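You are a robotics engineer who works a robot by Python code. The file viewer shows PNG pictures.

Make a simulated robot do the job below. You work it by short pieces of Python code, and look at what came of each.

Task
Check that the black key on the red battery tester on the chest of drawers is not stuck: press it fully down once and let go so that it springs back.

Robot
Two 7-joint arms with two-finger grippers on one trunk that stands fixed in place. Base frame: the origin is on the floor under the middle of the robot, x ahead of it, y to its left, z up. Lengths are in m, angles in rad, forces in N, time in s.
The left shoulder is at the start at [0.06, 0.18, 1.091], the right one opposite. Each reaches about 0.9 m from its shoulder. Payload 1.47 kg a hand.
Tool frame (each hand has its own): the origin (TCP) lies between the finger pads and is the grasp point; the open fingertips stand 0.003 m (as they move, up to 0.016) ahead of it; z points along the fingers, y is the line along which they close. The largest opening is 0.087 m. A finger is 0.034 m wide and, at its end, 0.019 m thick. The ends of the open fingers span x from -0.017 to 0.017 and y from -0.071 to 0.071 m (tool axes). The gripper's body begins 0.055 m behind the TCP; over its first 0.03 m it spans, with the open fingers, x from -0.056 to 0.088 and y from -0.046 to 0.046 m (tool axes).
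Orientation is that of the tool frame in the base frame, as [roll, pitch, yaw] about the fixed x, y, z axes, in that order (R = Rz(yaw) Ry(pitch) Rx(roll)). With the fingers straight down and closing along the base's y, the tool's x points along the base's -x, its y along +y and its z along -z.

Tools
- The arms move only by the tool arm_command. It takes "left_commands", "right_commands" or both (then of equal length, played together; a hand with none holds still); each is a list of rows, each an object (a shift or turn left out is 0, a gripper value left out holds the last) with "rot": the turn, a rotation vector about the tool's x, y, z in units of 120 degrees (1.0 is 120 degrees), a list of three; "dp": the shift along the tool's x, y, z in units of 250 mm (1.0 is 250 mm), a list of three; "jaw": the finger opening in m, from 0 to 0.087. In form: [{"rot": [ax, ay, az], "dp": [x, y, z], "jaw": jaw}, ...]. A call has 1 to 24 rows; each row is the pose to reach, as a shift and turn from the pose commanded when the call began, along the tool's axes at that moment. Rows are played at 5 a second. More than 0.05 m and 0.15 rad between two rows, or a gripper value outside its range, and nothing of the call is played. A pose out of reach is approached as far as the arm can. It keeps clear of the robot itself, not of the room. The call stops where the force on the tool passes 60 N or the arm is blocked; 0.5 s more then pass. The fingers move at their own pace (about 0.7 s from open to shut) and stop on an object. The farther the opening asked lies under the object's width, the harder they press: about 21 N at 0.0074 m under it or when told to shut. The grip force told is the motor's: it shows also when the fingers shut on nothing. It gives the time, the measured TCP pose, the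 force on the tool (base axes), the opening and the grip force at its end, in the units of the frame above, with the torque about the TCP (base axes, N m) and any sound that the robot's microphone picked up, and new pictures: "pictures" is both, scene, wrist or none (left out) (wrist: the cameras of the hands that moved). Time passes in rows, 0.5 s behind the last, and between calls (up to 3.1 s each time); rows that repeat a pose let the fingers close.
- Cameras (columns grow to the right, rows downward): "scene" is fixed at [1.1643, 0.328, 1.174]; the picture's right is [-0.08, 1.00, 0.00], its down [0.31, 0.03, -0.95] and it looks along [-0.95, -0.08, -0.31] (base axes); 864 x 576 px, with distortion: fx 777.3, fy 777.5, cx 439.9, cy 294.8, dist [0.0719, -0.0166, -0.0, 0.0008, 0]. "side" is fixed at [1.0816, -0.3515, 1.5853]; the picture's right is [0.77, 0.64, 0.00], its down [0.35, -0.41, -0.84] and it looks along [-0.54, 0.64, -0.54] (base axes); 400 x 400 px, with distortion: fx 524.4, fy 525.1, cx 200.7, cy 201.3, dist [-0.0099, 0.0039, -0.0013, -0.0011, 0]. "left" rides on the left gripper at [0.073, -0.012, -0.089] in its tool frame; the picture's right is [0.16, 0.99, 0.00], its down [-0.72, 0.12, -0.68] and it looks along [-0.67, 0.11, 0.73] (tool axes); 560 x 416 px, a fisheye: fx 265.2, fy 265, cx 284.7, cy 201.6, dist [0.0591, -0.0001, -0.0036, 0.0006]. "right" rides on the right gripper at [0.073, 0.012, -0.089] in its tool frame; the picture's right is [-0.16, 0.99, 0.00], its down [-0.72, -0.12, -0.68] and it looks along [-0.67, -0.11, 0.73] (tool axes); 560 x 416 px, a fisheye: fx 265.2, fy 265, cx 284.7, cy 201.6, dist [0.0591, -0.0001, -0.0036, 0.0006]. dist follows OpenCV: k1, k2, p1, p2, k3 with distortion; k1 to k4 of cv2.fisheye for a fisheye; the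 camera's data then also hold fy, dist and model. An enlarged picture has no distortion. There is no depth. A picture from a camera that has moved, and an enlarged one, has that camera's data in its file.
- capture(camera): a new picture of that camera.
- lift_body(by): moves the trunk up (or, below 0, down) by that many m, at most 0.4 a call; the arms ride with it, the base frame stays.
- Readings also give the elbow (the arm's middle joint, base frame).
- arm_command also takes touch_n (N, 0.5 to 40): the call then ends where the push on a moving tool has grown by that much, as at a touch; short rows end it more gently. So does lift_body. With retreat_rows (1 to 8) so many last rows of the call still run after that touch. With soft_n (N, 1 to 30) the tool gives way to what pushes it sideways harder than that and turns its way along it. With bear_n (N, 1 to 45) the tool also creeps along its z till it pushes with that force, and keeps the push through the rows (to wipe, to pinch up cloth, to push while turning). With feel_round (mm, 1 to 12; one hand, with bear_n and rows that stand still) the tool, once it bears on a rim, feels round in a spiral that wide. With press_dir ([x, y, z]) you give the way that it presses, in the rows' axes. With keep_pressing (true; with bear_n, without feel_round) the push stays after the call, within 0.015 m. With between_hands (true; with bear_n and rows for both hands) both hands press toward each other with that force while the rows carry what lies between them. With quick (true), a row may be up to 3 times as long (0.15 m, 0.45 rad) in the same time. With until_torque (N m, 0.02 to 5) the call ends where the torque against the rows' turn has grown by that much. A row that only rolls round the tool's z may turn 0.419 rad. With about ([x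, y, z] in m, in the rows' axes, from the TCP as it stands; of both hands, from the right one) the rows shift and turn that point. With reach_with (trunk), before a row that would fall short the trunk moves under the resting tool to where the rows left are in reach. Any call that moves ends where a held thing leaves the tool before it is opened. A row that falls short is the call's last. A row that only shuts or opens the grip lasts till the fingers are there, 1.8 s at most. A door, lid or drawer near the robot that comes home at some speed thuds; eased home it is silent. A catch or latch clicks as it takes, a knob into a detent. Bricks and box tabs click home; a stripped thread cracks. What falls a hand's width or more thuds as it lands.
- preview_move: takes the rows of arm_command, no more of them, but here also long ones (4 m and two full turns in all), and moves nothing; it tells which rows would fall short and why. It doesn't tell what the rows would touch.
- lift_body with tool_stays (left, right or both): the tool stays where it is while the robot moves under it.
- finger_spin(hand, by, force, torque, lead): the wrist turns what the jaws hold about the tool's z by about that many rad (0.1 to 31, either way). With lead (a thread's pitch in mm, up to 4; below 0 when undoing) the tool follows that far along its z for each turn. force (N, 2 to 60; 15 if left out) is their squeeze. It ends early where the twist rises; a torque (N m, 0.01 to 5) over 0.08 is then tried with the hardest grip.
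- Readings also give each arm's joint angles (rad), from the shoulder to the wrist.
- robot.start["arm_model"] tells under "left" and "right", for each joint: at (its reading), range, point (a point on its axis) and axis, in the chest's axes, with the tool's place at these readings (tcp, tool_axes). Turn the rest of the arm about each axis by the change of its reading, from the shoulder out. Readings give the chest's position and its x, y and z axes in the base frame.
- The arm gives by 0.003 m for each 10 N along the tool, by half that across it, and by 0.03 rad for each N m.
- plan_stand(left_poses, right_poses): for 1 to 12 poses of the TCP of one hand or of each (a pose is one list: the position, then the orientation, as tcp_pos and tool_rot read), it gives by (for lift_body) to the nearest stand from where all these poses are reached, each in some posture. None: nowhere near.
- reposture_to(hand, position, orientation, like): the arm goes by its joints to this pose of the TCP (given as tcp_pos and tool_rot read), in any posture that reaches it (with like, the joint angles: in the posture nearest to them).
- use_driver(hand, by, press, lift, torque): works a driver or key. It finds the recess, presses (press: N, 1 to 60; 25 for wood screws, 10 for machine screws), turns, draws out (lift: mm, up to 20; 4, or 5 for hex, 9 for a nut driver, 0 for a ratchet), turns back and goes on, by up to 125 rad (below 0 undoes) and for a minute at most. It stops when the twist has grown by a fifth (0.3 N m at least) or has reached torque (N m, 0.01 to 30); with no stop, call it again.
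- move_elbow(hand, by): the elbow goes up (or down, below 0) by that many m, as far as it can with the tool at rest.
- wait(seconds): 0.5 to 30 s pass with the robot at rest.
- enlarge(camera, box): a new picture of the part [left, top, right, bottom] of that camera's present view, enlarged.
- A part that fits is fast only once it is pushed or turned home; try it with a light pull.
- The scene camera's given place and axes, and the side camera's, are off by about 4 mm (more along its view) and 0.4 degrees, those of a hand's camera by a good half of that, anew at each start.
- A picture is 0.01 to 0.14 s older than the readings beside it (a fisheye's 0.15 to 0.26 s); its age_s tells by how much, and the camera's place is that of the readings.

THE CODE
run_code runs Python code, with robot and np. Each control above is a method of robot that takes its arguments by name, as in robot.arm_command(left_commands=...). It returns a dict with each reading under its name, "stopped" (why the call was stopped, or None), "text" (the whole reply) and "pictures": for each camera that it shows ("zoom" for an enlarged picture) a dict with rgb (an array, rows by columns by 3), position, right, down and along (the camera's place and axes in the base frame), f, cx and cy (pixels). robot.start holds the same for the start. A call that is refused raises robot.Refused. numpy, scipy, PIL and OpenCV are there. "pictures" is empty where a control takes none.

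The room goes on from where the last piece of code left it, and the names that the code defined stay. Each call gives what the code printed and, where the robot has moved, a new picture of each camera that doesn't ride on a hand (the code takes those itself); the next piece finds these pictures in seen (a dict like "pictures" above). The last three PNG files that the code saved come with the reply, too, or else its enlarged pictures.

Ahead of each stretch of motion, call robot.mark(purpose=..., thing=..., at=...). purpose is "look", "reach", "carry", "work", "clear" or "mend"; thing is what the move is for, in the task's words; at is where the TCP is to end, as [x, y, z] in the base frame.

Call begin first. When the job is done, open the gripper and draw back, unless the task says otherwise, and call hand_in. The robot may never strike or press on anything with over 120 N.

Request:
begin()

```text
The code runs in /workdir/runs/start0.
time_s: 0.0
left_tcp_pos: [0.3076, 0.4754, 1.0731]
left_tool_rot: [-3.141, -0.001, -3.141]
left_contact_force: [0.1, 0.0, 0.5]
left_ft_torque: [0.0, 0.0, 0.0]
left_opening: 0.0869
left_grip_force: 0.0
left_joint angles: [0.689, -0.08, -0.031, 2.066, -0.326, 0.942, -0.557]
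left_elbow: [0.0664, 0.3085, 1.4324]
right_tcp_pos: [0.5256, 0.1041, 1.0427]
right_tool_rot: [-3.141, -0.001, 3.14]
right_contact_force: [0.2, 0.1, 0.1]
right_ft_torque: [0.02, -0.01, -0.02]
right_opening: 0.087
right_grip_force: 0.2
right_joint angles: [-0.665, 0.792, -0.108, 1.499, -0.246, 1.063, 0.724]
right_elbow: [0.2861, -0.0973, 1.3649]
trunk travel left (down, up): [-0.091, 0.139]
chest position: [0.0293, -0.0004, 1.0902]
chest axes: [[1.0, -0.0002, 0.0], [0.0002, 1.0, 0.0], [0.0, 0.0, 1.0]]
at 0 s; pictures: scene, side
```

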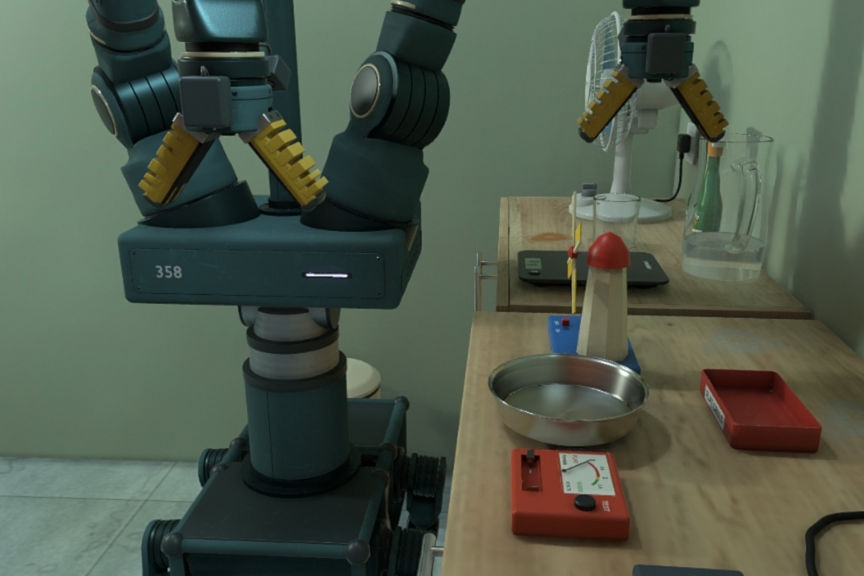

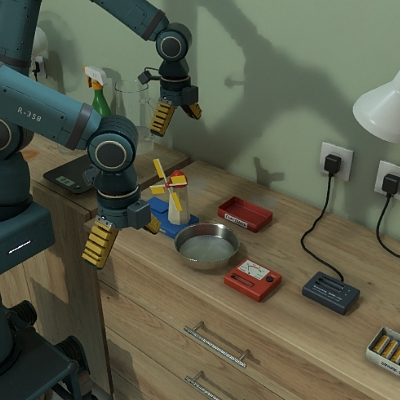

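```python
from PIL import Image
print(robot.start.keys())
for k,p in robot.start['pictures'].items():
    print(k,{a:b for a,b in p.items() if a!='rgb'})
z1=robot.enlarge(camera='scene',box=[495,425,645,555])
z2=robot.enlarge(camera='side',box=[218,245,288,315])
for n,z in (('z1',z1),('z2',z2)):
    p=z['pictures']['zoom']
    print(p['rgb'].shape,{a:b for a,b in p.items() if a!='rgb'})
    Image.fromarray(p['rgb']).save(n+'.png')
print(robot.start['arm_model'])
```

```text
dict_keys(['stopped', 'text', 'time_s', 'left_tcp_pos', 'left_tool_rot', 'left_contact_force', 'left_ft_torque', 'left_opening', 'left_grip_force', 'left_joint angles', 'left_elbow', 'right_tcp_pos', 'right_tool_rot', 'right_contact_force', 'right_ft_torque', 'right_opening', 'right_grip_force', 'right_joint angles', 'right_elbow', 'trunk travel left (down, up)', 'chest position', 'chest axes', 'pictures', 'arm_model'])
scene {'position': array([1.1643, 0.328 , 1.174 ]), 'right': array([-0.0806,  0.9967,  0.    ]), 'down': array([ 0.3114,  0.0252, -0.9499]), 'along': array([-0.9468, -0.0766, -0.3124]), 'f': 777.3, 'cx': 439.9, 'cy': 294.8, 'fy': 777.5, 'dist': array([ 0.0719, -0.0166, -0.    ,  0.0008,  0.    ]), 'model': 'radial', 'age_s': 0.047}
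right {'position': array([0.4527, 0.1151, 1.1318]), 'right': array([ 0.1575,  0.9876, -0.0014]), 'down': array([ 0.7238, -0.1144,  0.6805]), 'along': array([ 0.6718, -0.1082, -0.7327]), 'f': 265.2, 'cx': 284.7, 'cy': 201.6, 'fy': 265.0, 'dist': array([ 0.0591, -0.0001, -0.0036,  0.0006]), 'model': 'fisheye', 'age_s': 0.187}
left {'position': array([0.2333, 0.465 , 1.1607]), 'right': array([-1.582e-01,  9.874e-01,  3.000e-04]), 'down': array([0.7235, 0.1157, 0.6806]), 'along': array([ 0.672 ,  0.1078, -0.7327]), 'f': 265.2, 'cx': 284.7, 'cy': 201.6, 'fy': 265.0, 'dist': array([ 0.0591, -0.0001, -0.0036,  0.0006]), 'model': 'fisheye', 'age_s': 0.199}
side {'position': array([ 1.0816, -0.3515,  1.5853]), 'right': array([0.7659, 0.6429, 0.    ]), 'down': array([ 0.3479, -0.4145, -0.8409]), 'along': array([-0.5406,  0.6441, -0.5412]), 'f': 524.4, 'cx': 200.7, 'cy': 201.3, 'fy': 525.1, 'dist': array([-0.0099,  0.0039, -0.0013, -0.0011,  0.    ]), 'model': 'radial', 'age_s': 0.068}
(576, 864, 3) {'position': array([1.1643, 0.328 , 1.174 ]), 'right': array([-0.0806,  0.9967,  0.    ]), 'down': array([ 0.3114,  0.0252, -0.9499]), 'along': array([-0.9468, -0.0766, -0.3124]), 'f': 3475.9, 'cx': -145.4, 'cy': -577.9, 'age_s': 0.047}
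(400, 400, 3) {'position': array([ 1.0816, -0.3515,  1.5853]), 'right': array([0.7659, 0.6429, 0.    ]), 'down': array([ 0.3479, -0.4145, -0.8409]), 'along': array([-0.5406,  0.6441, -0.5412]), 'f': 2989.8, 'cx': -98.7, 'cy': -249.0, 'age_s': 0.068}
{'left': {'at': [0.68941, -0.07941, -0.03229, 2.06717, -0.32673, 0.94318, -0.55693], 'range': [[-2.25147, 2.25147], [-1.46608, 2.05949], [-2.56563, 2.56563], [0.03491, 2.56563], [-2.86234, 2.86234], [-2.00713, 2.00713], [-3.00197, 3.00197]], 'point': [[0.03, 0.1229, -0.1556], [0.03, 0.1797, 0.0], [0.0233, 0.2118, 0.1042], [0.0358, 0.3111, 0.3415], [0.121, 0.3783, 0.3071], [0.278, 0.4761, 0.173], [0.278, 0.4761, 0.103]], 'axis': [[0.0, 0.3429, 0.9394], [-0.636, 0.7249, -0.2646], [0.0613, -0.2944, -0.9537], [-0.6605, 0.7044, -0.2599], [-0.6872, -0.4278, 0.5872], [-0.5285, 0.849, 0.0], [-0.0001, 0.0, 1.0]], 'slides': [False, False, False, False, False, False, False], 'tcp': [0.2781, 0.4761, -0.0194], 'tool_axes': [[-1.0, 0.0002, -0.0001], [0.0002, 1.0, 0.0], [0.0001, 0.0, -1.0]]}, 'right': {'at': [-0.66514, 0.79186, -0.10804, 1.49854, -0.24557, 1.06325, 0.72414], 'range': [[-2.25147, 2.25147], [-1.46608, 2.05949], [-2.56563, 2.56563], [0.03491, 2.56563], [-2.86234, 2.86234], [-2.00713, 2.00713], [-3.00197, 3.00197]], 'point': [[0.03, -0.1229, -0.1556], [0.03, -0.1797, 0.0], [0.0912, -0.161, 0.0885], [0.2569, -0.0959, 0.2746], [0.3466, -0.0288, 0.2541], [0.4963, 0.1034, 0.1431], [0.4963, 0.1034, 0.0731]], 'axis': [[0.0, 0.3429, -0.9394], [-0.6171, 0.7391, 0.2698], [0.56, 0.1716, 0.8106], [-0.554, 0.805, 0.2122], [0.6549, 0.5788, -0.4859], [-0.6623, 0.7492, -0.0002], [0.0003, -0.0001, -1.0]], 'slides': [False, False, False, False, False, False, False], 'tcp': [0.4963, 0.1034, -0.0493], 'tool_axes': [[-1.0, 0.0003, -0.0003], [0.0003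, 1.0, -0.0001], [0.0003, -0.0001, -1.0]]}}
at 0 s; pictures: z1.png, z2.png
```

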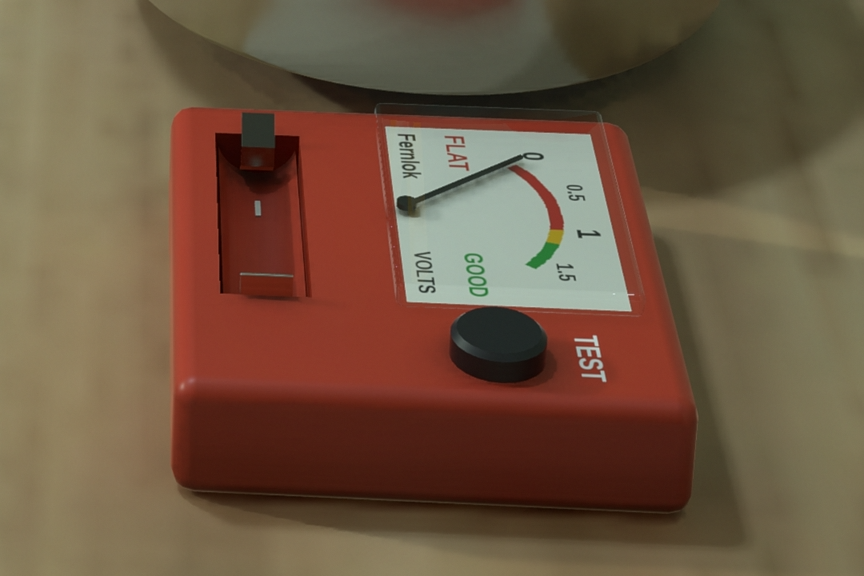

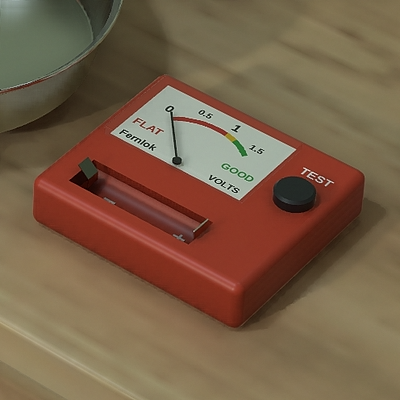

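```python
import cv2
from scipy.spatial.transform import Rotation as Rot
P1=z1['pictures']['zoom'];P2=z2['pictures']['zoom']
def ray(p,u,v):
    if 'dist' in p:
        K=np.array([[p['f'],0,p['cx']],[0,p.get('fy',p['f']),p['cy']],[0,0,1.]])
        pt=np.array([[[u,v]]],float)
        if p['model']=='fisheye': x,y=cv2.fisheye.undistortPoints(pt,K,np.array(p['dist'],float))[0,0]
        else: x,y=cv2.undistortPoints(pt,K,np.array(p['dist'],float))[0,0]
    else:
        x=(u-p['cx'])/p['f'];y=(v-p['cy'])/p['f']
    d=x*np.array(p['right'])+y*np.array(p['down'])+np.array(p['along'])
    return np.array(p['position']),d/np.linalg.norm(d)
def tri(*rs):
    A=np.zeros((3,3));b=np.zeros(3)
    for o,d in rs:
        M=np.eye(3)-np.outer(d,d);A+=M;b+=M@o
    X=np.linalg.solve(A,b)
    return X,[round(float(np.linalg.norm(np.cross(X-o,d))),4) for o,d in rs]
def proj(p,X):
    d=np.array(X)-p['position'];c=np.array([d@p['right'],d@p['down'],d@p['along']])
    K=np.array([[p['f'],0,p['cx']],[0,p.get('fy',p['f']),p['cy']],[0,0,1.]])
    if 'dist' not in p: return (K@c/c[2])[:2]
    if p['model']=='fisheye': return cv2.fisheye.projectPoints(c.reshape(1,1,3),np.zeros(3),np.zeros(3),K,np.array(p['dist'],float))[0].ravel()
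    return cv2.projectPoints(c.reshape(1,1,3),np.zeros(3),np.zeros(3),K,np.array(p['dist'],float))[0].ravel()
pts={'key':((498,331),(294.5,190)),'pivot':((405,202),(176.5,159)),'zero':((534,156),(169,109)),'dialFL':((386,127),(110,132)),'dialFR':((408,302),(243,202)),'dialBR':((633,310),(297,149)),'dialBL':((591,134),(168,85)),'TEST':((590,359),(317,177)),'slotFR':((221,293),(188,244)),'botFR':((178,489),(236,329))}
for k,(a,b) in pts.items():
    print(k,*tri(ray(P1,*a),ray(P2,*b)))
for c in ('left','right'):
    p=robot.capture(camera=c)['pictures'][c]
    Image.fromarray(p['rgb']).save(c+'.png')
```

```text
key [0.64695009 0.39487756 0.84352314] [0.0009, 0.0009]
pivot [0.60176767 0.38270166 0.8412317 ] [0.0005, 0.0005]
zero [0.5802876  0.40797377 0.83894656] [0.001, 0.001]
dialFL [0.57156222 0.38122406 0.83929661] [0.0006, 0.0006]
dialFR [0.63365824 0.38079477 0.83983921] [0.0011, 0.0011]
dialBR [0.63199765 0.41958932 0.83929946] [0.001, 0.001]
dialBL [0.5714947  0.41954496 0.83911483] [0.001, 0.001]
TEST [0.64697036 0.41064631 0.83913234] [0.0007, 0.0007]
slotFR [0.63126736 0.34885862 0.83900479] [0.0006, 0.0006]
botFR [0.65891289 0.34191891 0.81826046] [0.0003, 0.0003]
at 0 s; pictures: left.png, right.png
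```

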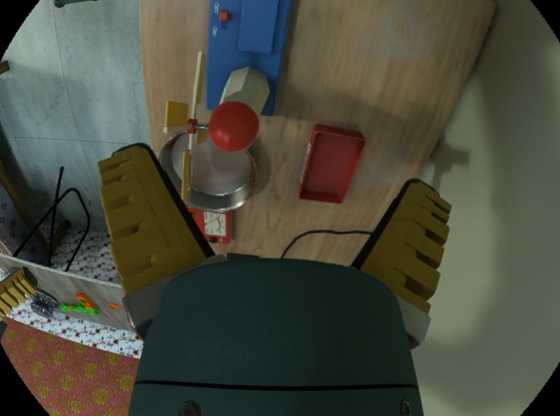

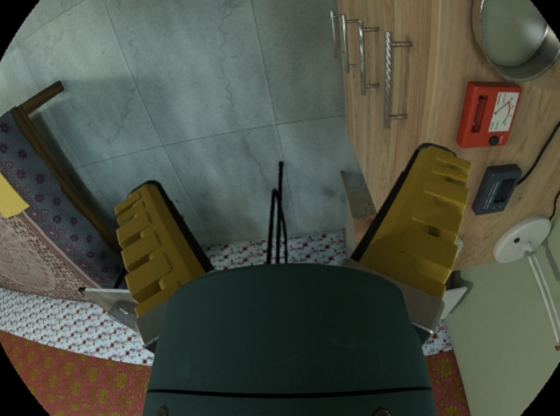

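```python
def zoom(cam,box,name):
    p=robot.enlarge(camera=cam,box=box)['pictures']['zoom']
    Image.fromarray(p['rgb']).save(name+'.png');return p
Za=zoom('scene',[120,90,345,240],'a')
Zb=zoom('right',[450,75,540,155],'b')
Zc=zoom('scene',[550,475,622,523],'c')
for z in (Za,Zb,Zc):print({a:b for a,b in z.items() if a!='rgb'},z['rgb'].shape)
```

```text
{'position': array([1.1643, 0.328 , 1.174 ]), 'right': array([-0.0806,  0.9967,  0.    ]), 'down': array([ 0.3114,  0.0252, -0.9499]), 'along': array([-0.9468, -0.0766, -0.3124]), 'f': 2996.7, 'cx': 1223.9, 'cy': 784.8, 'age_s': 0.047} (576, 864, 3)
{'position': array([0.4527, 0.1151, 1.1318]), 'right': array([ 0.1575,  0.9876, -0.0014]), 'down': array([ 0.7238, -0.1144,  0.6805]), 'along': array([ 0.6718, -0.1082, -0.7327]), 'f': 756.4, 'cx': -534.0, 'cy': 626.5, 'age_s': 0.187} (560, 560, 3)
{'position': array([1.1643, 0.328 , 1.174 ]), 'right': array([-0.0806,  0.9967,  0.    ]), 'down': array([ 0.3114,  0.0252, -0.9499]), 'along': array([-0.9468, -0.0766, -0.3124]), 'f': 9396.3, 'cx': -1319.8, 'cy': -2160.8, 'age_s': 0.047} (576, 864, 3)
at 0 s; pictures: a.png, b.png, c.png
```

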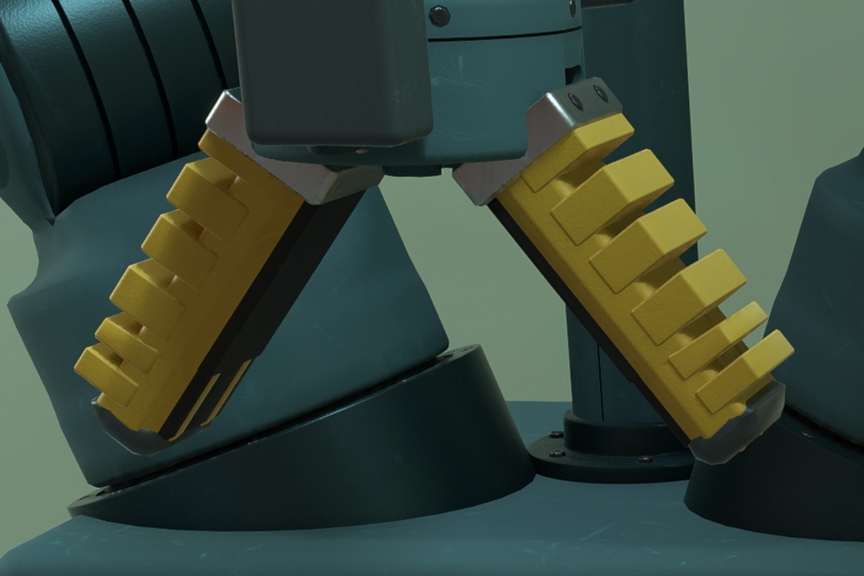

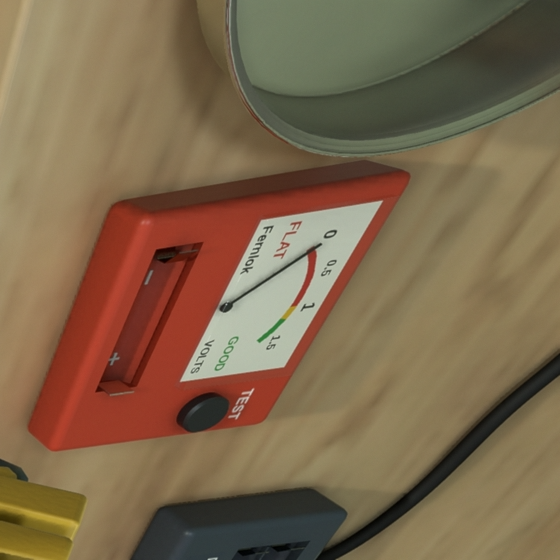

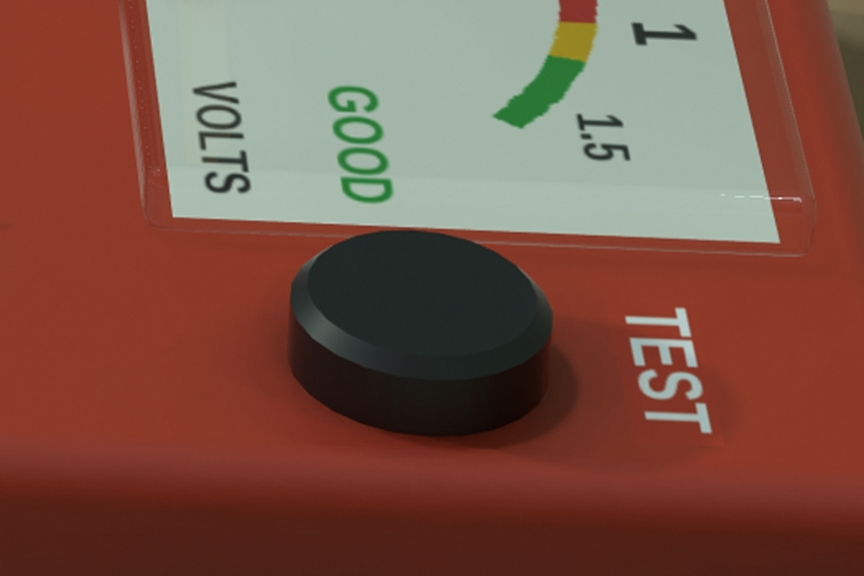

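```python
S=robot.start['pictures']['scene'];D=robot.start['pictures']['side'];L=robot.start['pictures']['left']
print('key3',tri(ray(Zc,423,291),ray(P2,294.5,190),ray(Zb,208,413)))
print('key scene+right',tri(ray(Zc,423,291),ray(Zb,208,413)))
print('blade',tri(ray(S,575,192),ray(D,157,160)))
print('cap',tri(ray(S,608,232),ray(D,178,171)))
print('cap mid',tri(ray(S,608,255),ray(L,234,126)))
print('bowl',tri(ray(S,568,386),ray(D,206,242)))
def pose(r,h='left'):
    return np.array(r[h+'_tcp_pos']),Rot.from_euler('xyz',r[h+'_tool_rot'])
p0,R0=pose(robot.start)
goal=np.array([0.652,0.395,0.895])
# smooth Bezier: level first over the windmill, then down over the key
c1=np.array([0.50,0.445,1.075]);c2=np.array([0.652,0.395,1.05])
tt=np.linspace(0,1,400)[:,None]
B=(1-tt)**3*p0+3*(1-tt)**2*tt*c1+3*(1-tt)*tt**2*c2+tt**3*goal
s=np.r_[0,np.cumsum(np.linalg.norm(np.diff(B,axis=0),axis=1))]
N=16
u=np.arange(1,N+1)/N; e=3*u**2-2*u**3
W=np.stack([np.interp(e*s[-1],s,B[:,i]) for i in range(3)],1)
print(W.round(3),np.linalg.norm(np.diff(np.vstack([p0,W]),axis=0),axis=1).max())
rows=[{'dp':(R0.inv().apply(w-p0)/0.25).tolist(),'rot':[0,0,0],'jaw':(0.087 if i<5 else 0.0)} for i,w in enumerate(W)]
print(robot.preview_move(left_commands=rows+[{'dp':(R0.inv().apply(np.array([0.654,0.395,0.84])-p0)/0.25).tolist()}])['text'])
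```

```text
key3 (array([0.64681468, 0.39465049, 0.84325639]), [0.0015, 0.0007, 0.001])
key scene+right (array([0.64642959, 0.3946266 , 0.8435643 ]), [0.0012, 0.0012])
blade (array([0.31627755, 0.40475239, 1.01271516]), [0.0032, 0.0032])
cap (array([0.34838564, 0.43949761, 0.97819846]), [0.0013, 0.0013])
cap mid (array([0.34265477, 0.4403143 , 0.95291311]), [0.0024, 0.0024])
bowl (array([0.47116872, 0.3949641 , 0.85503181]), [0.0013, 0.0013])
[[0.313 0.475 1.073]
 [0.327 0.472 1.073]
 [0.348 0.469 1.073]
 [0.376 0.463 1.072]
 [0.41  0.457 1.071]
 [0.446 0.449 1.067]
 [0.485 0.44  1.062]
 [0.525 0.431 1.052]
 [0.563 0.421 1.038]
 [0.596 0.412 1.018]
 [0.623 0.404 0.992]
 [0.639 0.399 0.963]
 [0.648 0.396 0.936]
 [0.651 0.395 0.914]
 [0.652 0.395 0.9  ]
 [0.652 0.395 0.895]] 0.04169083290508901
every row is in reach
at 0 s; pictures: scene, side
```

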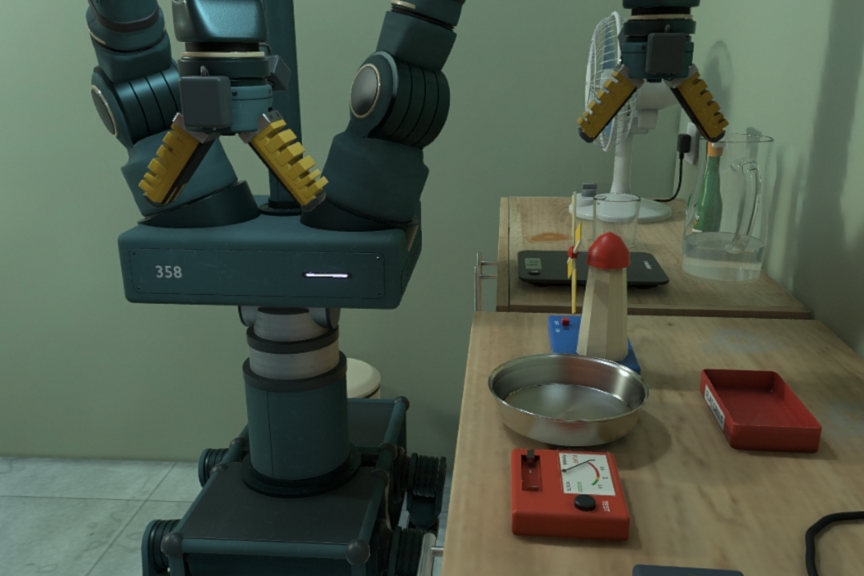

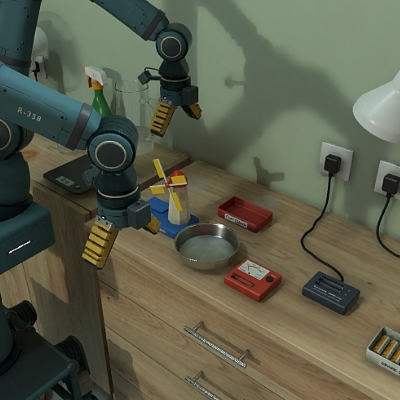

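```python
goal=np.array([0.651,0.395,0.88])
c2=np.array([0.651,0.395,1.05])
B=(1-tt)**3*p0+3*(1-tt)**2*tt*c1+3*(1-tt)*tt**2*c2+tt**3*goal
s=np.r_[0,np.cumsum(np.linalg.norm(np.diff(B,axis=0),axis=1))]
W=np.stack([np.interp(e*s[-1],s,B[:,i]) for i in range(3)],1)
rows=[{'dp':(R0.inv().apply(w-p0)/0.25).tolist(),'rot':[0,0,0],'jaw':(0.087 if i<5 else 0.0)} for i,w in enumerate(W)]
robot.mark(purpose='reach',thing='black key on the red battery tester',at=goal.tolist())
r=robot.arm_command(left_commands=rows,pictures='wrist')
print(r['text'])
Lw=r['pictures']['left']
key=np.array([0.6468,0.3947,0.8435])
uv=proj(Lw,key);print(uv)
Za=zoom('left',[int(uv[0]-70),int(uv[1]-45),int(uv[0]+70),int(uv[1]+59)],'a')
Zb=zoom('scene',[520,425,655,525],'b')
Zc=zoom('side',[235,230,305,300],'c')
```

```text
time_s: 3.6
left_tcp_pos: [0.6514, 0.3941, 0.8781]
left_tool_rot: [-3.138, 0.002, -3.14]
left_contact_force: [-0.1, 0.4, -0.3]
left_ft_torque: [0.0, 0.0, -0.01]
left_opening: 0.0
left_grip_force: 15.5
left_joint angles: [0.384, 0.937, 0.082, 1.145, -0.473, 0.99, -0.089]
left_elbow: [0.3562, 0.3526, 1.2261]
right_tcp_pos: [0.5256, 0.1043, 1.0427]
right_tool_rot: [-3.141, -0.001, 3.14]
right_contact_force: [0.0, -0.8, 0.4]
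right_ft_torque: [-0.02, -0.03, 0.04]
right_opening: 0.087
right_grip_force: 0.1
right_joint angles: [-0.665, 0.792, -0.108, 1.499, -0.246, 1.063, 0.724]
right_elbow: [0.2861, -0.0973, 1.3649]
left joints allow a turn about the tool's z of: [3.142, -3.665]
trunk travel left (down, up): [-0.091, 0.139]
chest position: [0.0293, -0.0003, 1.0902]
chest axes: [[1.0, 0.0, 0.0], [0.0, 1.0, -0.0001], [0.0, 0.0001, 1.0]]
[286.41185979 140.04837764]
at 4 s; pictures: scene, side, a.png, b.png, c.png
```

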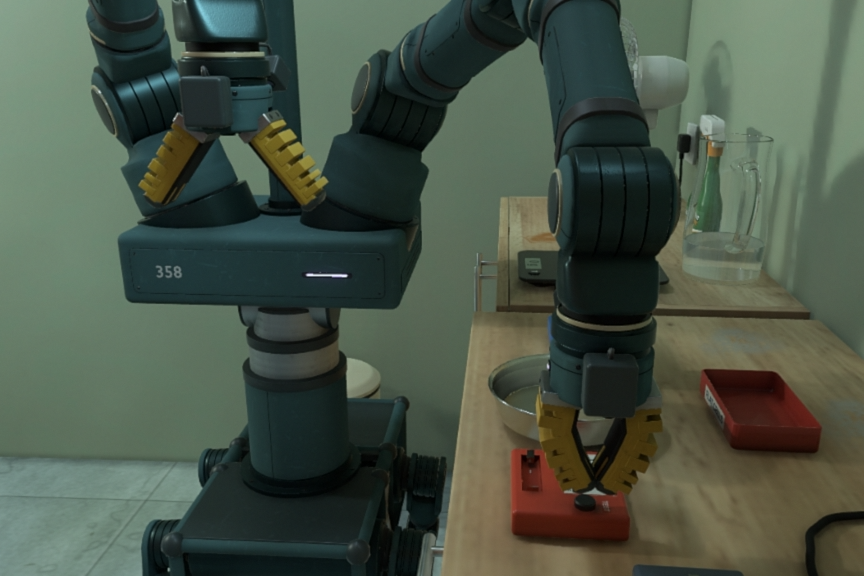

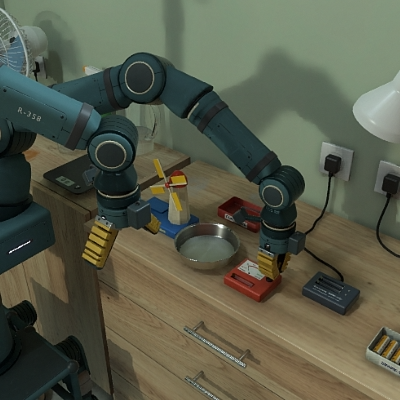

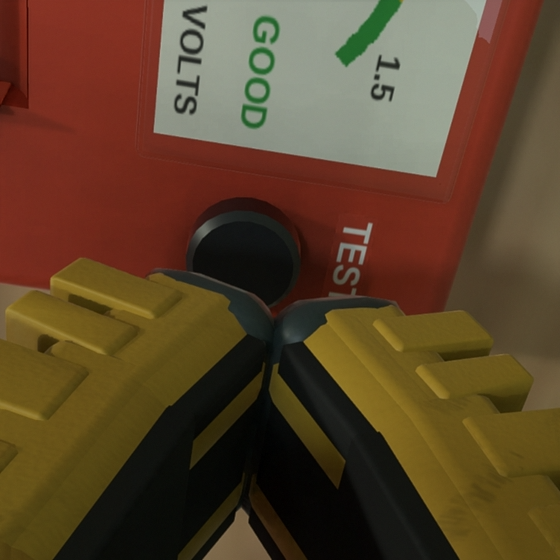

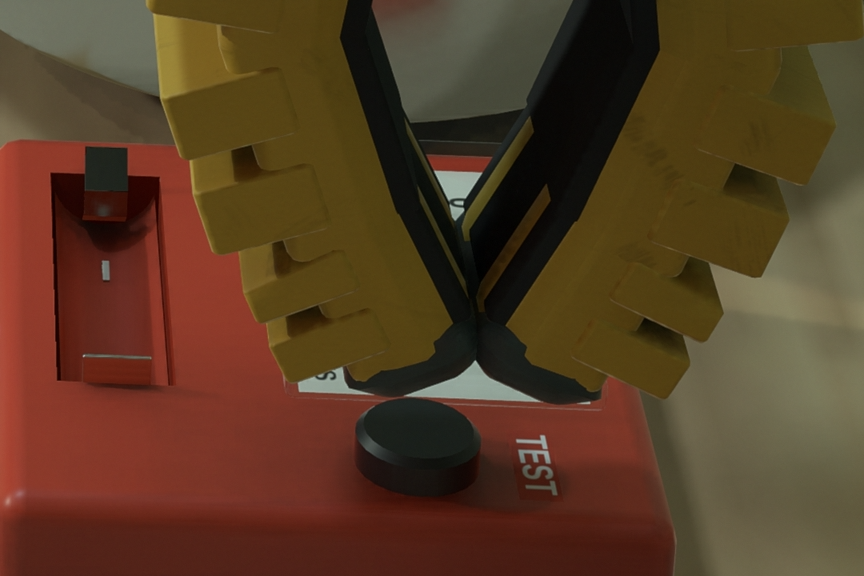

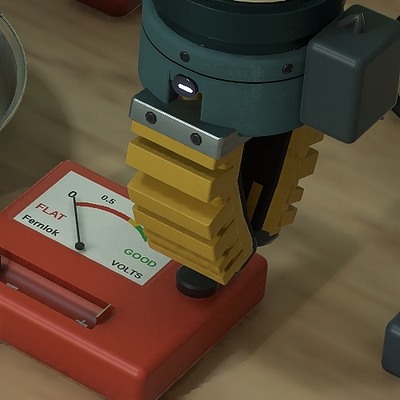

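```python
from scipy.optimize import least_squares
p1,R1=pose(r)
def onplane(p,u,v,ax,val):
    o,d=ray(p,u,v);return o+d*(val-o[ax])/d[ax]
print('key',tri(ray(Za,243,259),ray(Zb,419,428),ray(P2,294.5,190)))
print('key wrist+scene',tri(ray(Za,243,259),ray(Zb,419,428)))
print('dialFR',tri(ray(Za,154,133),ray(P1,408,302),ray(P2,243,202)))
print('dialBR',tri(ray(Za,437,177),ray(P1,633,310),ray(P2,297,149)))
def res(q):
    a,b,c=q[:3];off=np.array([0,q[3],0]);off2=np.array([0,q[4],0])
    T=lambda x:p1+R1.apply(x)
    return np.r_[proj(Zb,T([-a,-b,c])+off)-(286,382),proj(Zb,T([-a,b,c])+off)-(667,399),proj(Za,T([a,-b,c])+off2)-(82,258),proj(Za,T([a,b,c])+off2)-(476,312)]
sol=least_squares(res,[.012,.025,0,0,0]);print(sol.x,sol.fun)
print('tcp in scene',proj(Zb,p1),'in wrist',proj(Za,p1),'side',proj(Zc,p1))
Zd=zoom('scene',[556,465,634,517],'a')
Ze=zoom('side',[250,252,290,292],'b')
Rc=robot.capture(camera='right')['pictures']['right'];uv=proj(Rc,p1-[0,0,.015]);print(uv)
Zf=zoom('right',[int(uv[0]-35),int(uv[1]-30),int(uv[0]+35),int(uv[1]+30)],'c')
print(proj(Zd,p1),proj(Ze,p1),proj(Zf,p1))
```

```text
key (array([0.64742209, 0.39262404, 0.84433648]), [0.0033, 0.0029, 0.0008])
key wrist+scene (array([0.64674441, 0.39245927, 0.84439594]), [0.0031, 0.0031])
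dialFR (array([0.63370729, 0.37874931, 0.840406  ]), [0.0031, 0.0026, 0.0012])
dialBR (array([0.63321598, 0.41681828, 0.84028815]), [0.0035, 0.0031, 0.0005])
[ 0.01152852  0.02386639  0.0174118   0.00612082 -0.00016205] [-1.2899203  -0.83652278  1.31366462 -0.08224279  1.40757937 -1.16845716
 -1.40259455  0.38587113]
tcp in scene [426.30541614 218.74864815] in wrist [268.80058356 451.00560796] side [213.06555747 207.46071829]
[501.79425345 151.45199082]
[338.71246877 -21.01642043] [222.84848597 144.09298742] [285.61810768 329.07124884]
at 4 s; pictures: a.png, b.png, c.png
```

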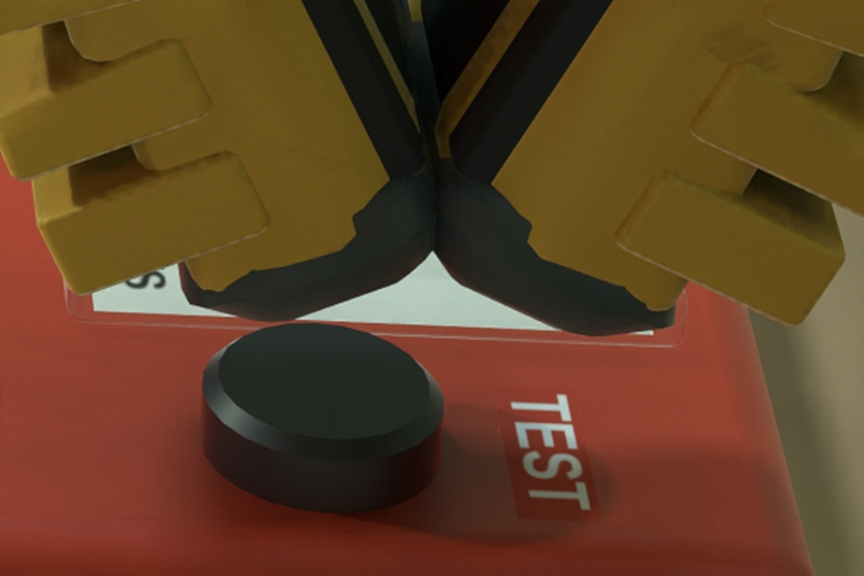

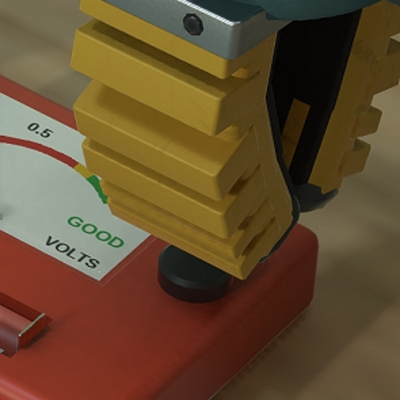

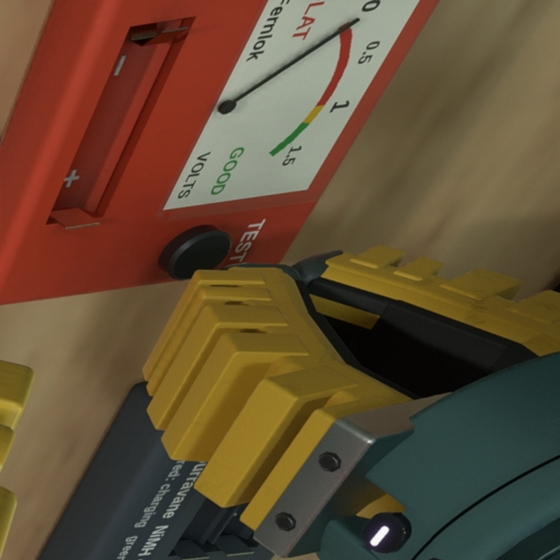

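```python
cams={'scene':Zd,'side':Ze,'right':Zf,'left':Za}
obs=[('scene','r--',(80,294)),('side','r--',(245,281)),('side','r+-',(113,214)),('right','r+-',(197,270)),('left','r+-',(82,258)),('left','r++',(476,312)),('scene','r-+',(795,326)),
('scene','key',(323,381)),('side','key',(195,268)),('right','key',(200,252)),('left','key',(243,259)),
('scene','FR',(93,311)),('side','FR',(109,285)),('right','FR',(165,209)),('left','FR',(154,133)),
('scene','BR',(653,330)),('right','BR',(309,189)),('left','BR',(437,177))]
names=list(cams)
def adj(p,q):
    Q=dict(p);Rr=Rot.from_rotvec(q[3:]);Q['position']=p['position']+q[:3]
    for k in('right','down','along'):Q[k]=Rr.apply(p[k])
    return Q
def res2(q):
    a,b,c=q[:3];T=lambda x:p1+R1.apply(x)
    X={'r--':T([-a,-b,c]),'r+-':T([a,-b,c]),'r++':T([a,b,c]),'r-+':T([-a,b,c]),'key':q[3:6],'FR':q[6:9],'BR':q[9:12]}
    C={n:adj(cams[n],q[12+6*i:18+6*i]) for i,n in enumerate(names)}
    o=[(proj(C[n],X[k])-uv)/(3 if n=='scene' else 2) for n,k,uv in obs]
    for i,n in enumerate(names):
        k=1 if i<2 else .6
        o+= [q[12+6*i:15+6*i]/(.003*k),q[15+6*i:18+6*i]/(.005*k)]
    return np.concatenate(o)
sol=least_squares(res2,np.r_[.0115,.024,.017,key,.633,.378,.84,.633,.416,.84,np.zeros(24)],x_scale=.001)
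q=sol.x;print(q[:12].reshape(4,3).round(4));print(sol.fun[:36].round(1))
C={n:adj(cams[n],q[12+6*i:18+6*i]) for i,n in enumerate(names)}
for nm,uv in (('low-',(275,321)),('low+',(600,335)),('notch',(433,250)),('outer-',(192,305))):
    print(nm,[R1.inv().apply(onplane(C['scene'],*uv,0,p1[0]+dx)-p1).round(4) for dx in (0,.004,.007)])
for nm,uv in (('cap-',(195,272)),('cap+',(355,297)),('notch',(275,318))):
    print(nm,[R1.inv().apply(onplane(C['left'],*uv,0,p1[0]-dx)-p1).round(4) for dx in (0,.004,.007)])
```

```text
[[0.0164 0.0229 0.0123]
 [0.6442 0.3901 0.8448]
 [0.6305 0.3762 0.841 ]
 [0.6302 0.4141 0.8412]]
[-0.6 -0.7  1.   0.7  1.1  1.   0.3 -1.   0.4 -0.7 -0.3  0.1  0.2 -0.4
 -0.7  0.7  0.2 -1.5  0.6  0.2  0.1 -0.1  1.8  0.3 -2.4 -0.3 -0.9  0.5
 -1.2  0.4 -0.9  0.2 -0.1  0.2  1.2  0.2]
low- [array([ 0.0001, -0.0082,  0.0241]), array([-0.0039, -0.0087,  0.0216]), array([-0.0069, -0.009 ,  0.0197])]
low+ [array([0.    , 0.0132, 0.024 ]), array([-0.004 ,  0.0126,  0.0215]), array([-0.007 ,  0.0121,  0.0196])]
notch [array([0.    , 0.0019, 0.0181]), array([-0.004 ,  0.0013,  0.0157]), array([-0.007 ,  0.0009,  0.0138])]
outer- [array([ 0.0001, -0.0137,  0.0232]), array([-0.0039, -0.0142,  0.0207]), array([-0.0069, -0.0145,  0.0188])]
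cap- [array([ 0.0001, -0.0102,  0.0403]), array([ 0.0041, -0.0102,  0.0335]), array([ 0.0071, -0.0102,  0.0284])]
cap+ [array([0.0001, 0.0136, 0.0397]), array([0.004 , 0.0123, 0.0329]), array([0.007 , 0.0114, 0.0278])]
notch [array([0.0001, 0.0016, 0.031 ]), array([0.004 , 0.001 , 0.0247]), array([0.007 , 0.0005, 0.02  ])]
at 4 s; pictures: none, as the robot has not moved
```

```python
Rg=Rot.from_rotvec([0.094,0,0])*Rot.from_euler('xyz',[np.pi,0,np.pi])
pre=np.array([0.6535,0.399,0.866])
def rows_to(pa,Ra,pts,Rb=None,fr=None,jaw=None):
    rv=np.zeros(3) if Rb is None else (Ra.inv()*Rb).as_rotvec()
    out=[]
    for i,w in enumerate(pts):
        d={'dp':(Ra.inv().apply(np.array(w)-pa)/0.25).tolist(),'rot':(rv*(1 if fr is None else fr[i])/np.radians(120)).tolist()}
        if jaw is not None and jaw[i] is not None:d['jaw']=jaw[i]
        out.append(d)
    return out
fr=[.25,.65,.92,1];fz=[.15,.45,.8,1]
pts_=[p1+(pre-p1)*np.array([a,a,b]) for a,b in zip(fr,fz)]
robot.mark(purpose='reach',thing='black key on the red battery tester',at=pre.tolist())
r2=robot.arm_command(left_commands=rows_to(p1,R1,pts_,Rg,fr))
print(r2['text'])
A2=zoom('left',[216,110,356,214],'a')
B2=zoom('scene',[556,472,634,524],'b')
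C2=zoom('right',[467,115,537,175],'c')
```

```text
time_s: 4.7
left_tcp_pos: [0.6538, 0.3996, 0.8674]
left_tool_rot: [3.047, -0.005, 3.136]
left_contact_force: [0.0, -1.4, -0.6]
left_ft_torque: [0.02, 0.0, -0.05]
left_opening: 0.0
left_grip_force: 15.8
left_joint angles: [0.335, 0.958, 0.017, 1.15, -0.541, 0.958, -0.031]
left_elbow: [0.3611, 0.3398, 1.2221]
right_tcp_pos: [0.5256, 0.1042, 1.0427]
right_tool_rot: [-3.141, -0.001, 3.14]
right_contact_force: [-0.1, 0.2, 0.0]
right_ft_torque: [0.03, 0.03, 0.01]
right_opening: 0.087
right_grip_force: 0.0
right_joint angles: [-0.665, 0.792, -0.108, 1.499, -0.246, 1.063, 0.724]
right_elbow: [0.2861, -0.0973, 1.3649]
left joints allow a turn about the tool's z of: [3.142, -3.665]
trunk travel left (down, up): [-0.091, 0.139]
chest position: [0.0293, -0.0003, 1.0902]
chest axes: [[1.0, 0.0, 0.0], [0.0, 1.0, -0.0001], [0.0, 0.0001, 1.0]]
at 5 s; pictures: scene, side, a.png, b.png, c.png
```

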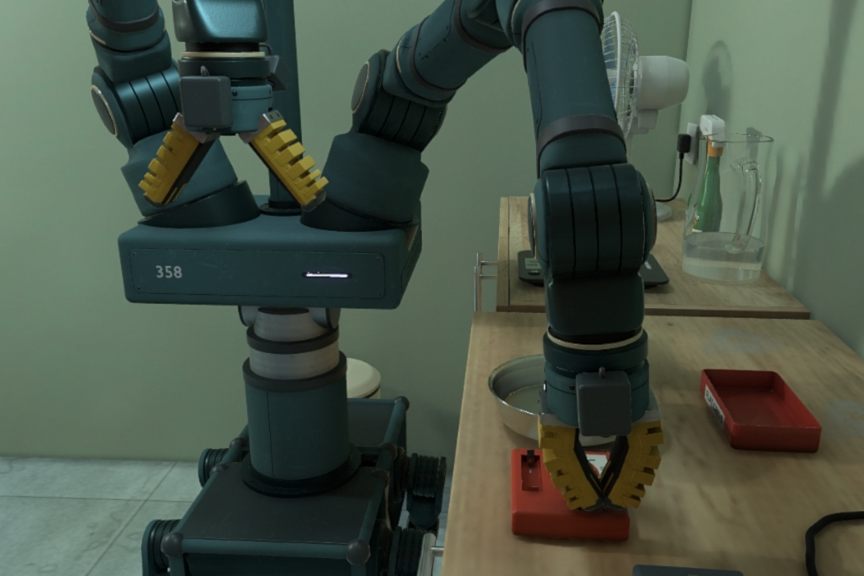

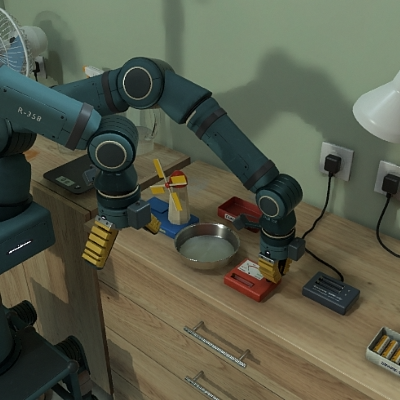

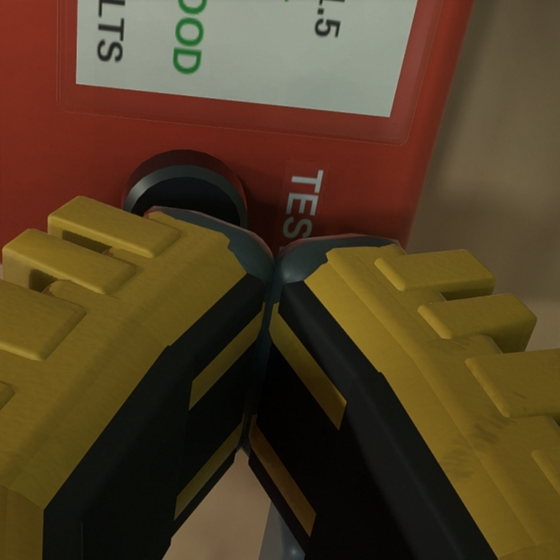

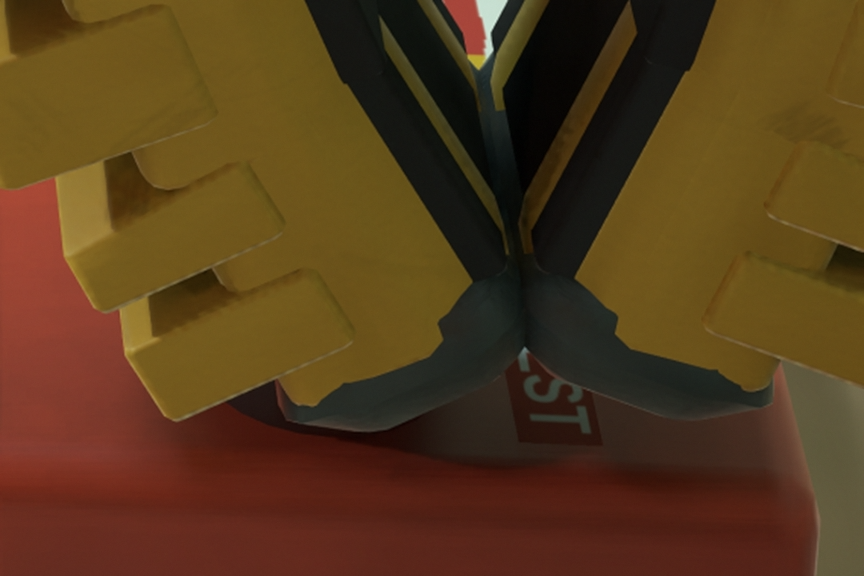

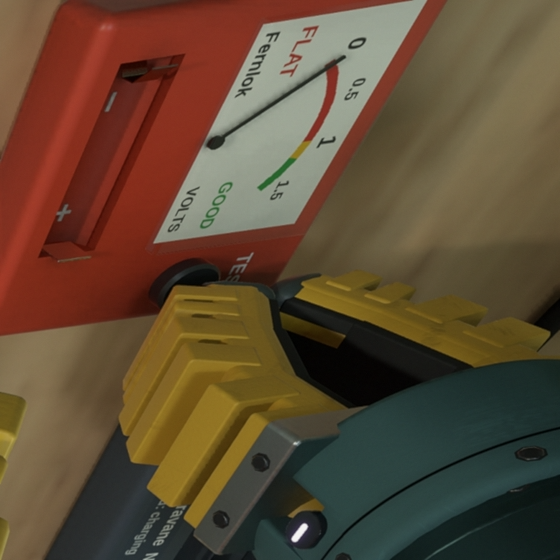

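```python
p2,R2=pose(r2)
dz=np.r_[.0015,.003,.0045,.0045+.0007*np.arange(1,20)]
robot.mark(purpose='work',thing='black key on the red battery tester',at=[float(p2[0]),float(p2[1]),0.858])
r3=robot.arm_command(left_commands=rows_to(p2,R2,[p2-[0,0,d] for d in dz]),touch_n=10)
print(r3['stopped']);print(r3['text'])
A3=zoom('left',[216,110,356,214],'a')
B3=zoom('side',[250,255,290,295],'b')
C3=zoom('right',[467,115,537,175],'c')
```

```text
stopped in row 18 (left hand): the force on the tool changed by as much as was asked; the commanded pose now lies on the row's line, as far along as the tool got
time_s: 8.8
left_tcp_pos: [0.6545, 0.4008, 0.8591]
left_tool_rot: [3.047, -0.005, 3.136]
left_contact_force: [0.2, 0.5, 4.1]
left_ft_torque: [-0.05, 0.02, -0.01]
left_opening: 0.0
left_grip_force: 17.0
left_joint angles: [0.339, 0.977, 0.014, 1.14, -0.539, 0.949, -0.033]
left_elbow: [0.3641, 0.3374, 1.2183]
right_tcp_pos: [0.5255, 0.104, 1.0428]
right_tool_rot: [-3.141, -0.001, 3.14]
right_contact_force: [0.7, -0.5, 0.6]
right_ft_torque: [0.0, -0.01, -0.01]
right_opening: 0.087
right_grip_force: 0.1
right_joint angles: [-0.665, 0.792, -0.108, 1.499, -0.246, 1.063, 0.724]
right_elbow: [0.2861, -0.0973, 1.3649]
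left joints allow a turn about the tool's z of: [3.142, -3.665]
trunk travel left (down, up): [-0.091, 0.139]
chest position: [0.0292, -0.0005, 1.0902]
chest axes: [[1.0, 0.0, 0.0002], [0.0, 1.0, 0.0001], [-0.0002, -0.0001, 1.0]]
heard: click
stopped in row 18 (left hand): the force on the tool changed by as much as was asked; the commanded pose now lies on the row's line, as far along as the tool got
at 9 s; pictures: scene, side, a.png, b.png, c.png
```

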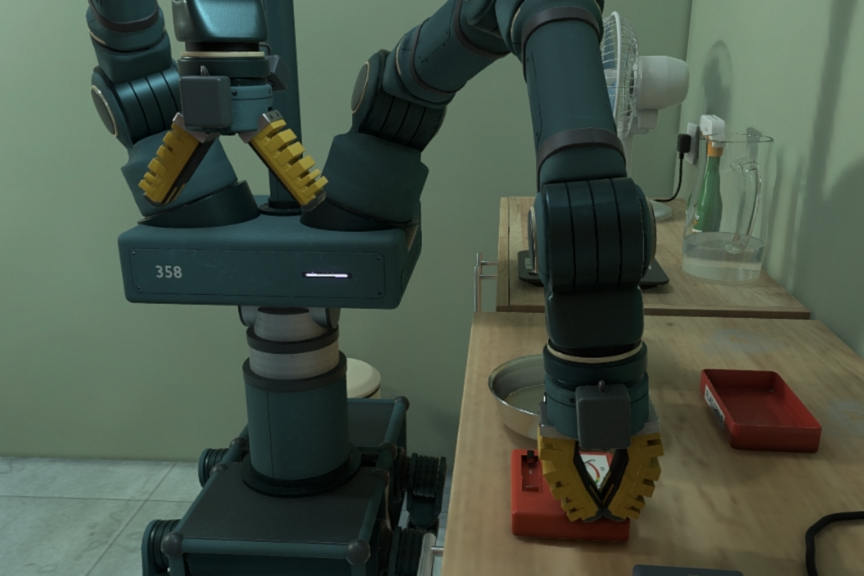

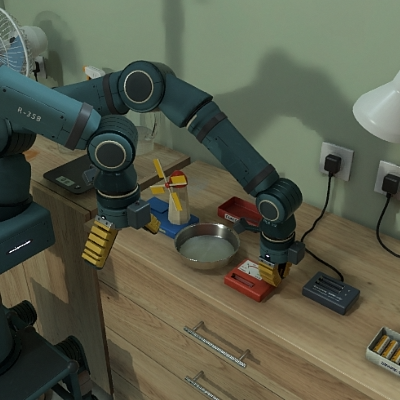

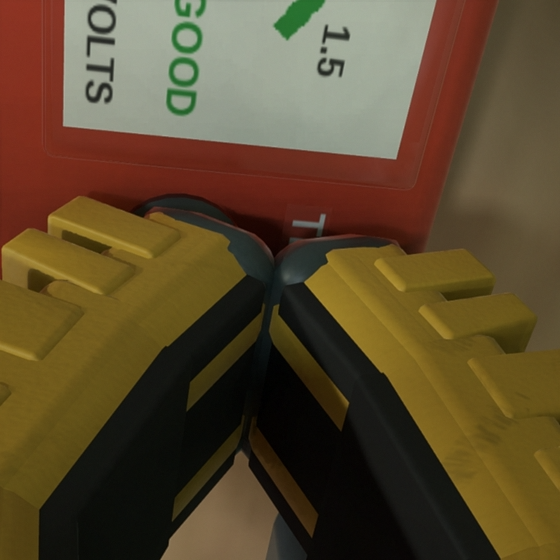

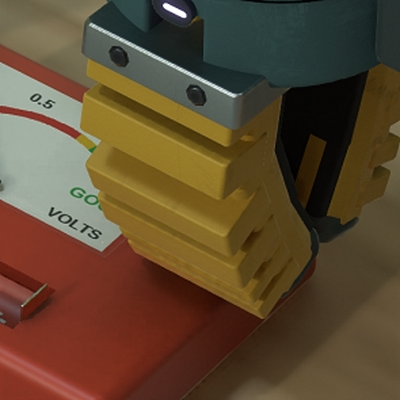

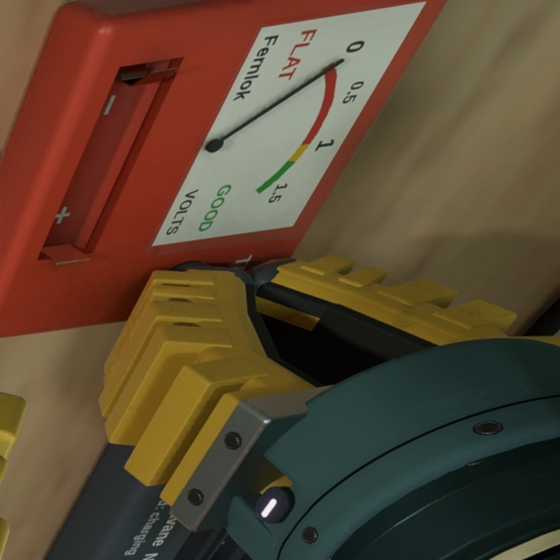

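```python
A4=zoom('left',[238,140,290,180],'a')
C4=zoom('right',[481,132,505,152],'c')
Image.fromarray(np.hstack([A2['rgb'][100:280,90:290],A3['rgb'][120:300,90:290]])).resize((1200,540),Image.LANCZOS).save('b.png')
```

```text
at 9 s; pictures: a.png, c.png, b.png
```

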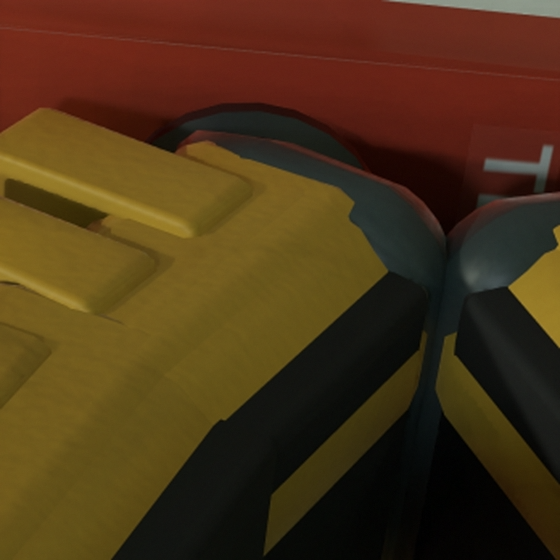

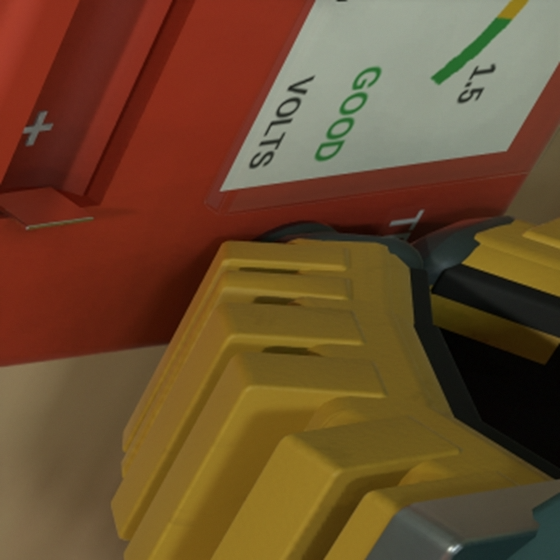

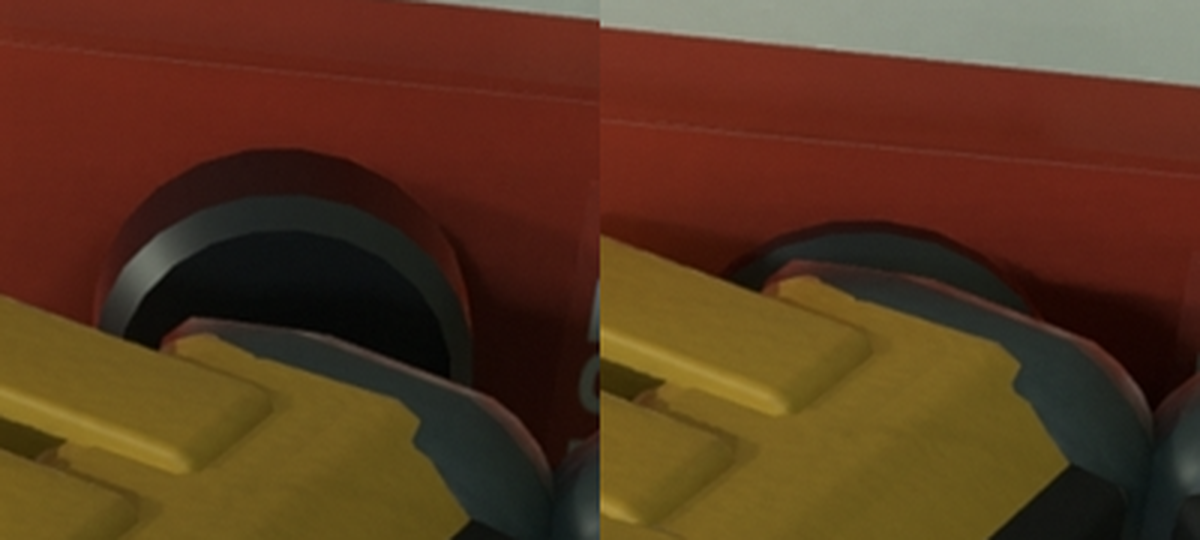

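```python
p3,R3=pose(r3)
up=[.003,.010,.024,.044,.066,.087,.103,.112,.115]
bx=[0,0,0,.002,.007,.014,.020,.024,.025]
pts_=[p3+np.array([-b,0,a]) for a,b in zip(up,bx)]
robot.mark(purpose='clear',thing='black key on the red battery tester',at=pts_[-1].tolist())
r4=robot.arm_command(left_commands=rows_to(p3,R3,pts_,jaw=[None]*3+[0.087]*6))
print(r4['stopped']);print(r4['text'])
E1=zoom('scene',[495,425,645,555],'a')
E2=zoom('scene',[550,475,622,523],'b')
E3=zoom('side',[218,245,288,315],'c')
```

```text
None
time_s: 10.8
left_tcp_pos: [0.6287, 0.3996, 0.9734]
left_tool_rot: [3.046, -0.005, 3.136]
left_contact_force: [-0.2, 0.2, 0.1]
left_ft_torque: [0.06, 0.01, -0.03]
left_opening: 0.087
left_grip_force: 0.0
left_joint angles: [0.293, 0.735, 0.021, 1.272, -0.511, 1.068, -0.049]
left_elbow: [0.3212, 0.3381, 1.2952]
right_tcp_pos: [0.5256, 0.1041, 1.0427]
right_tool_rot: [-3.141, -0.001, 3.14]
right_contact_force: [0.6, -0.6, 0.4]
right_ft_torque: [0.02, -0.03, -0.01]
right_opening: 0.087
right_grip_force: 0.1
right_joint angles: [-0.665, 0.792, -0.108, 1.499, -0.246, 1.063, 0.724]
right_elbow: [0.2861, -0.0973, 1.3649]
left joints allow a turn about the tool's z of: [3.142, -3.84]
trunk travel left (down, up): [-0.091, 0.139]
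chest position: [0.0292, -0.0004, 1.0902]
chest axes: [[1.0, 0.0, 0.0001], [0.0, 1.0, 0.0], [-0.0001, 0.0, 1.0]]
at 11 s; pictures: scene, side, a.png, b.png, c.png
```

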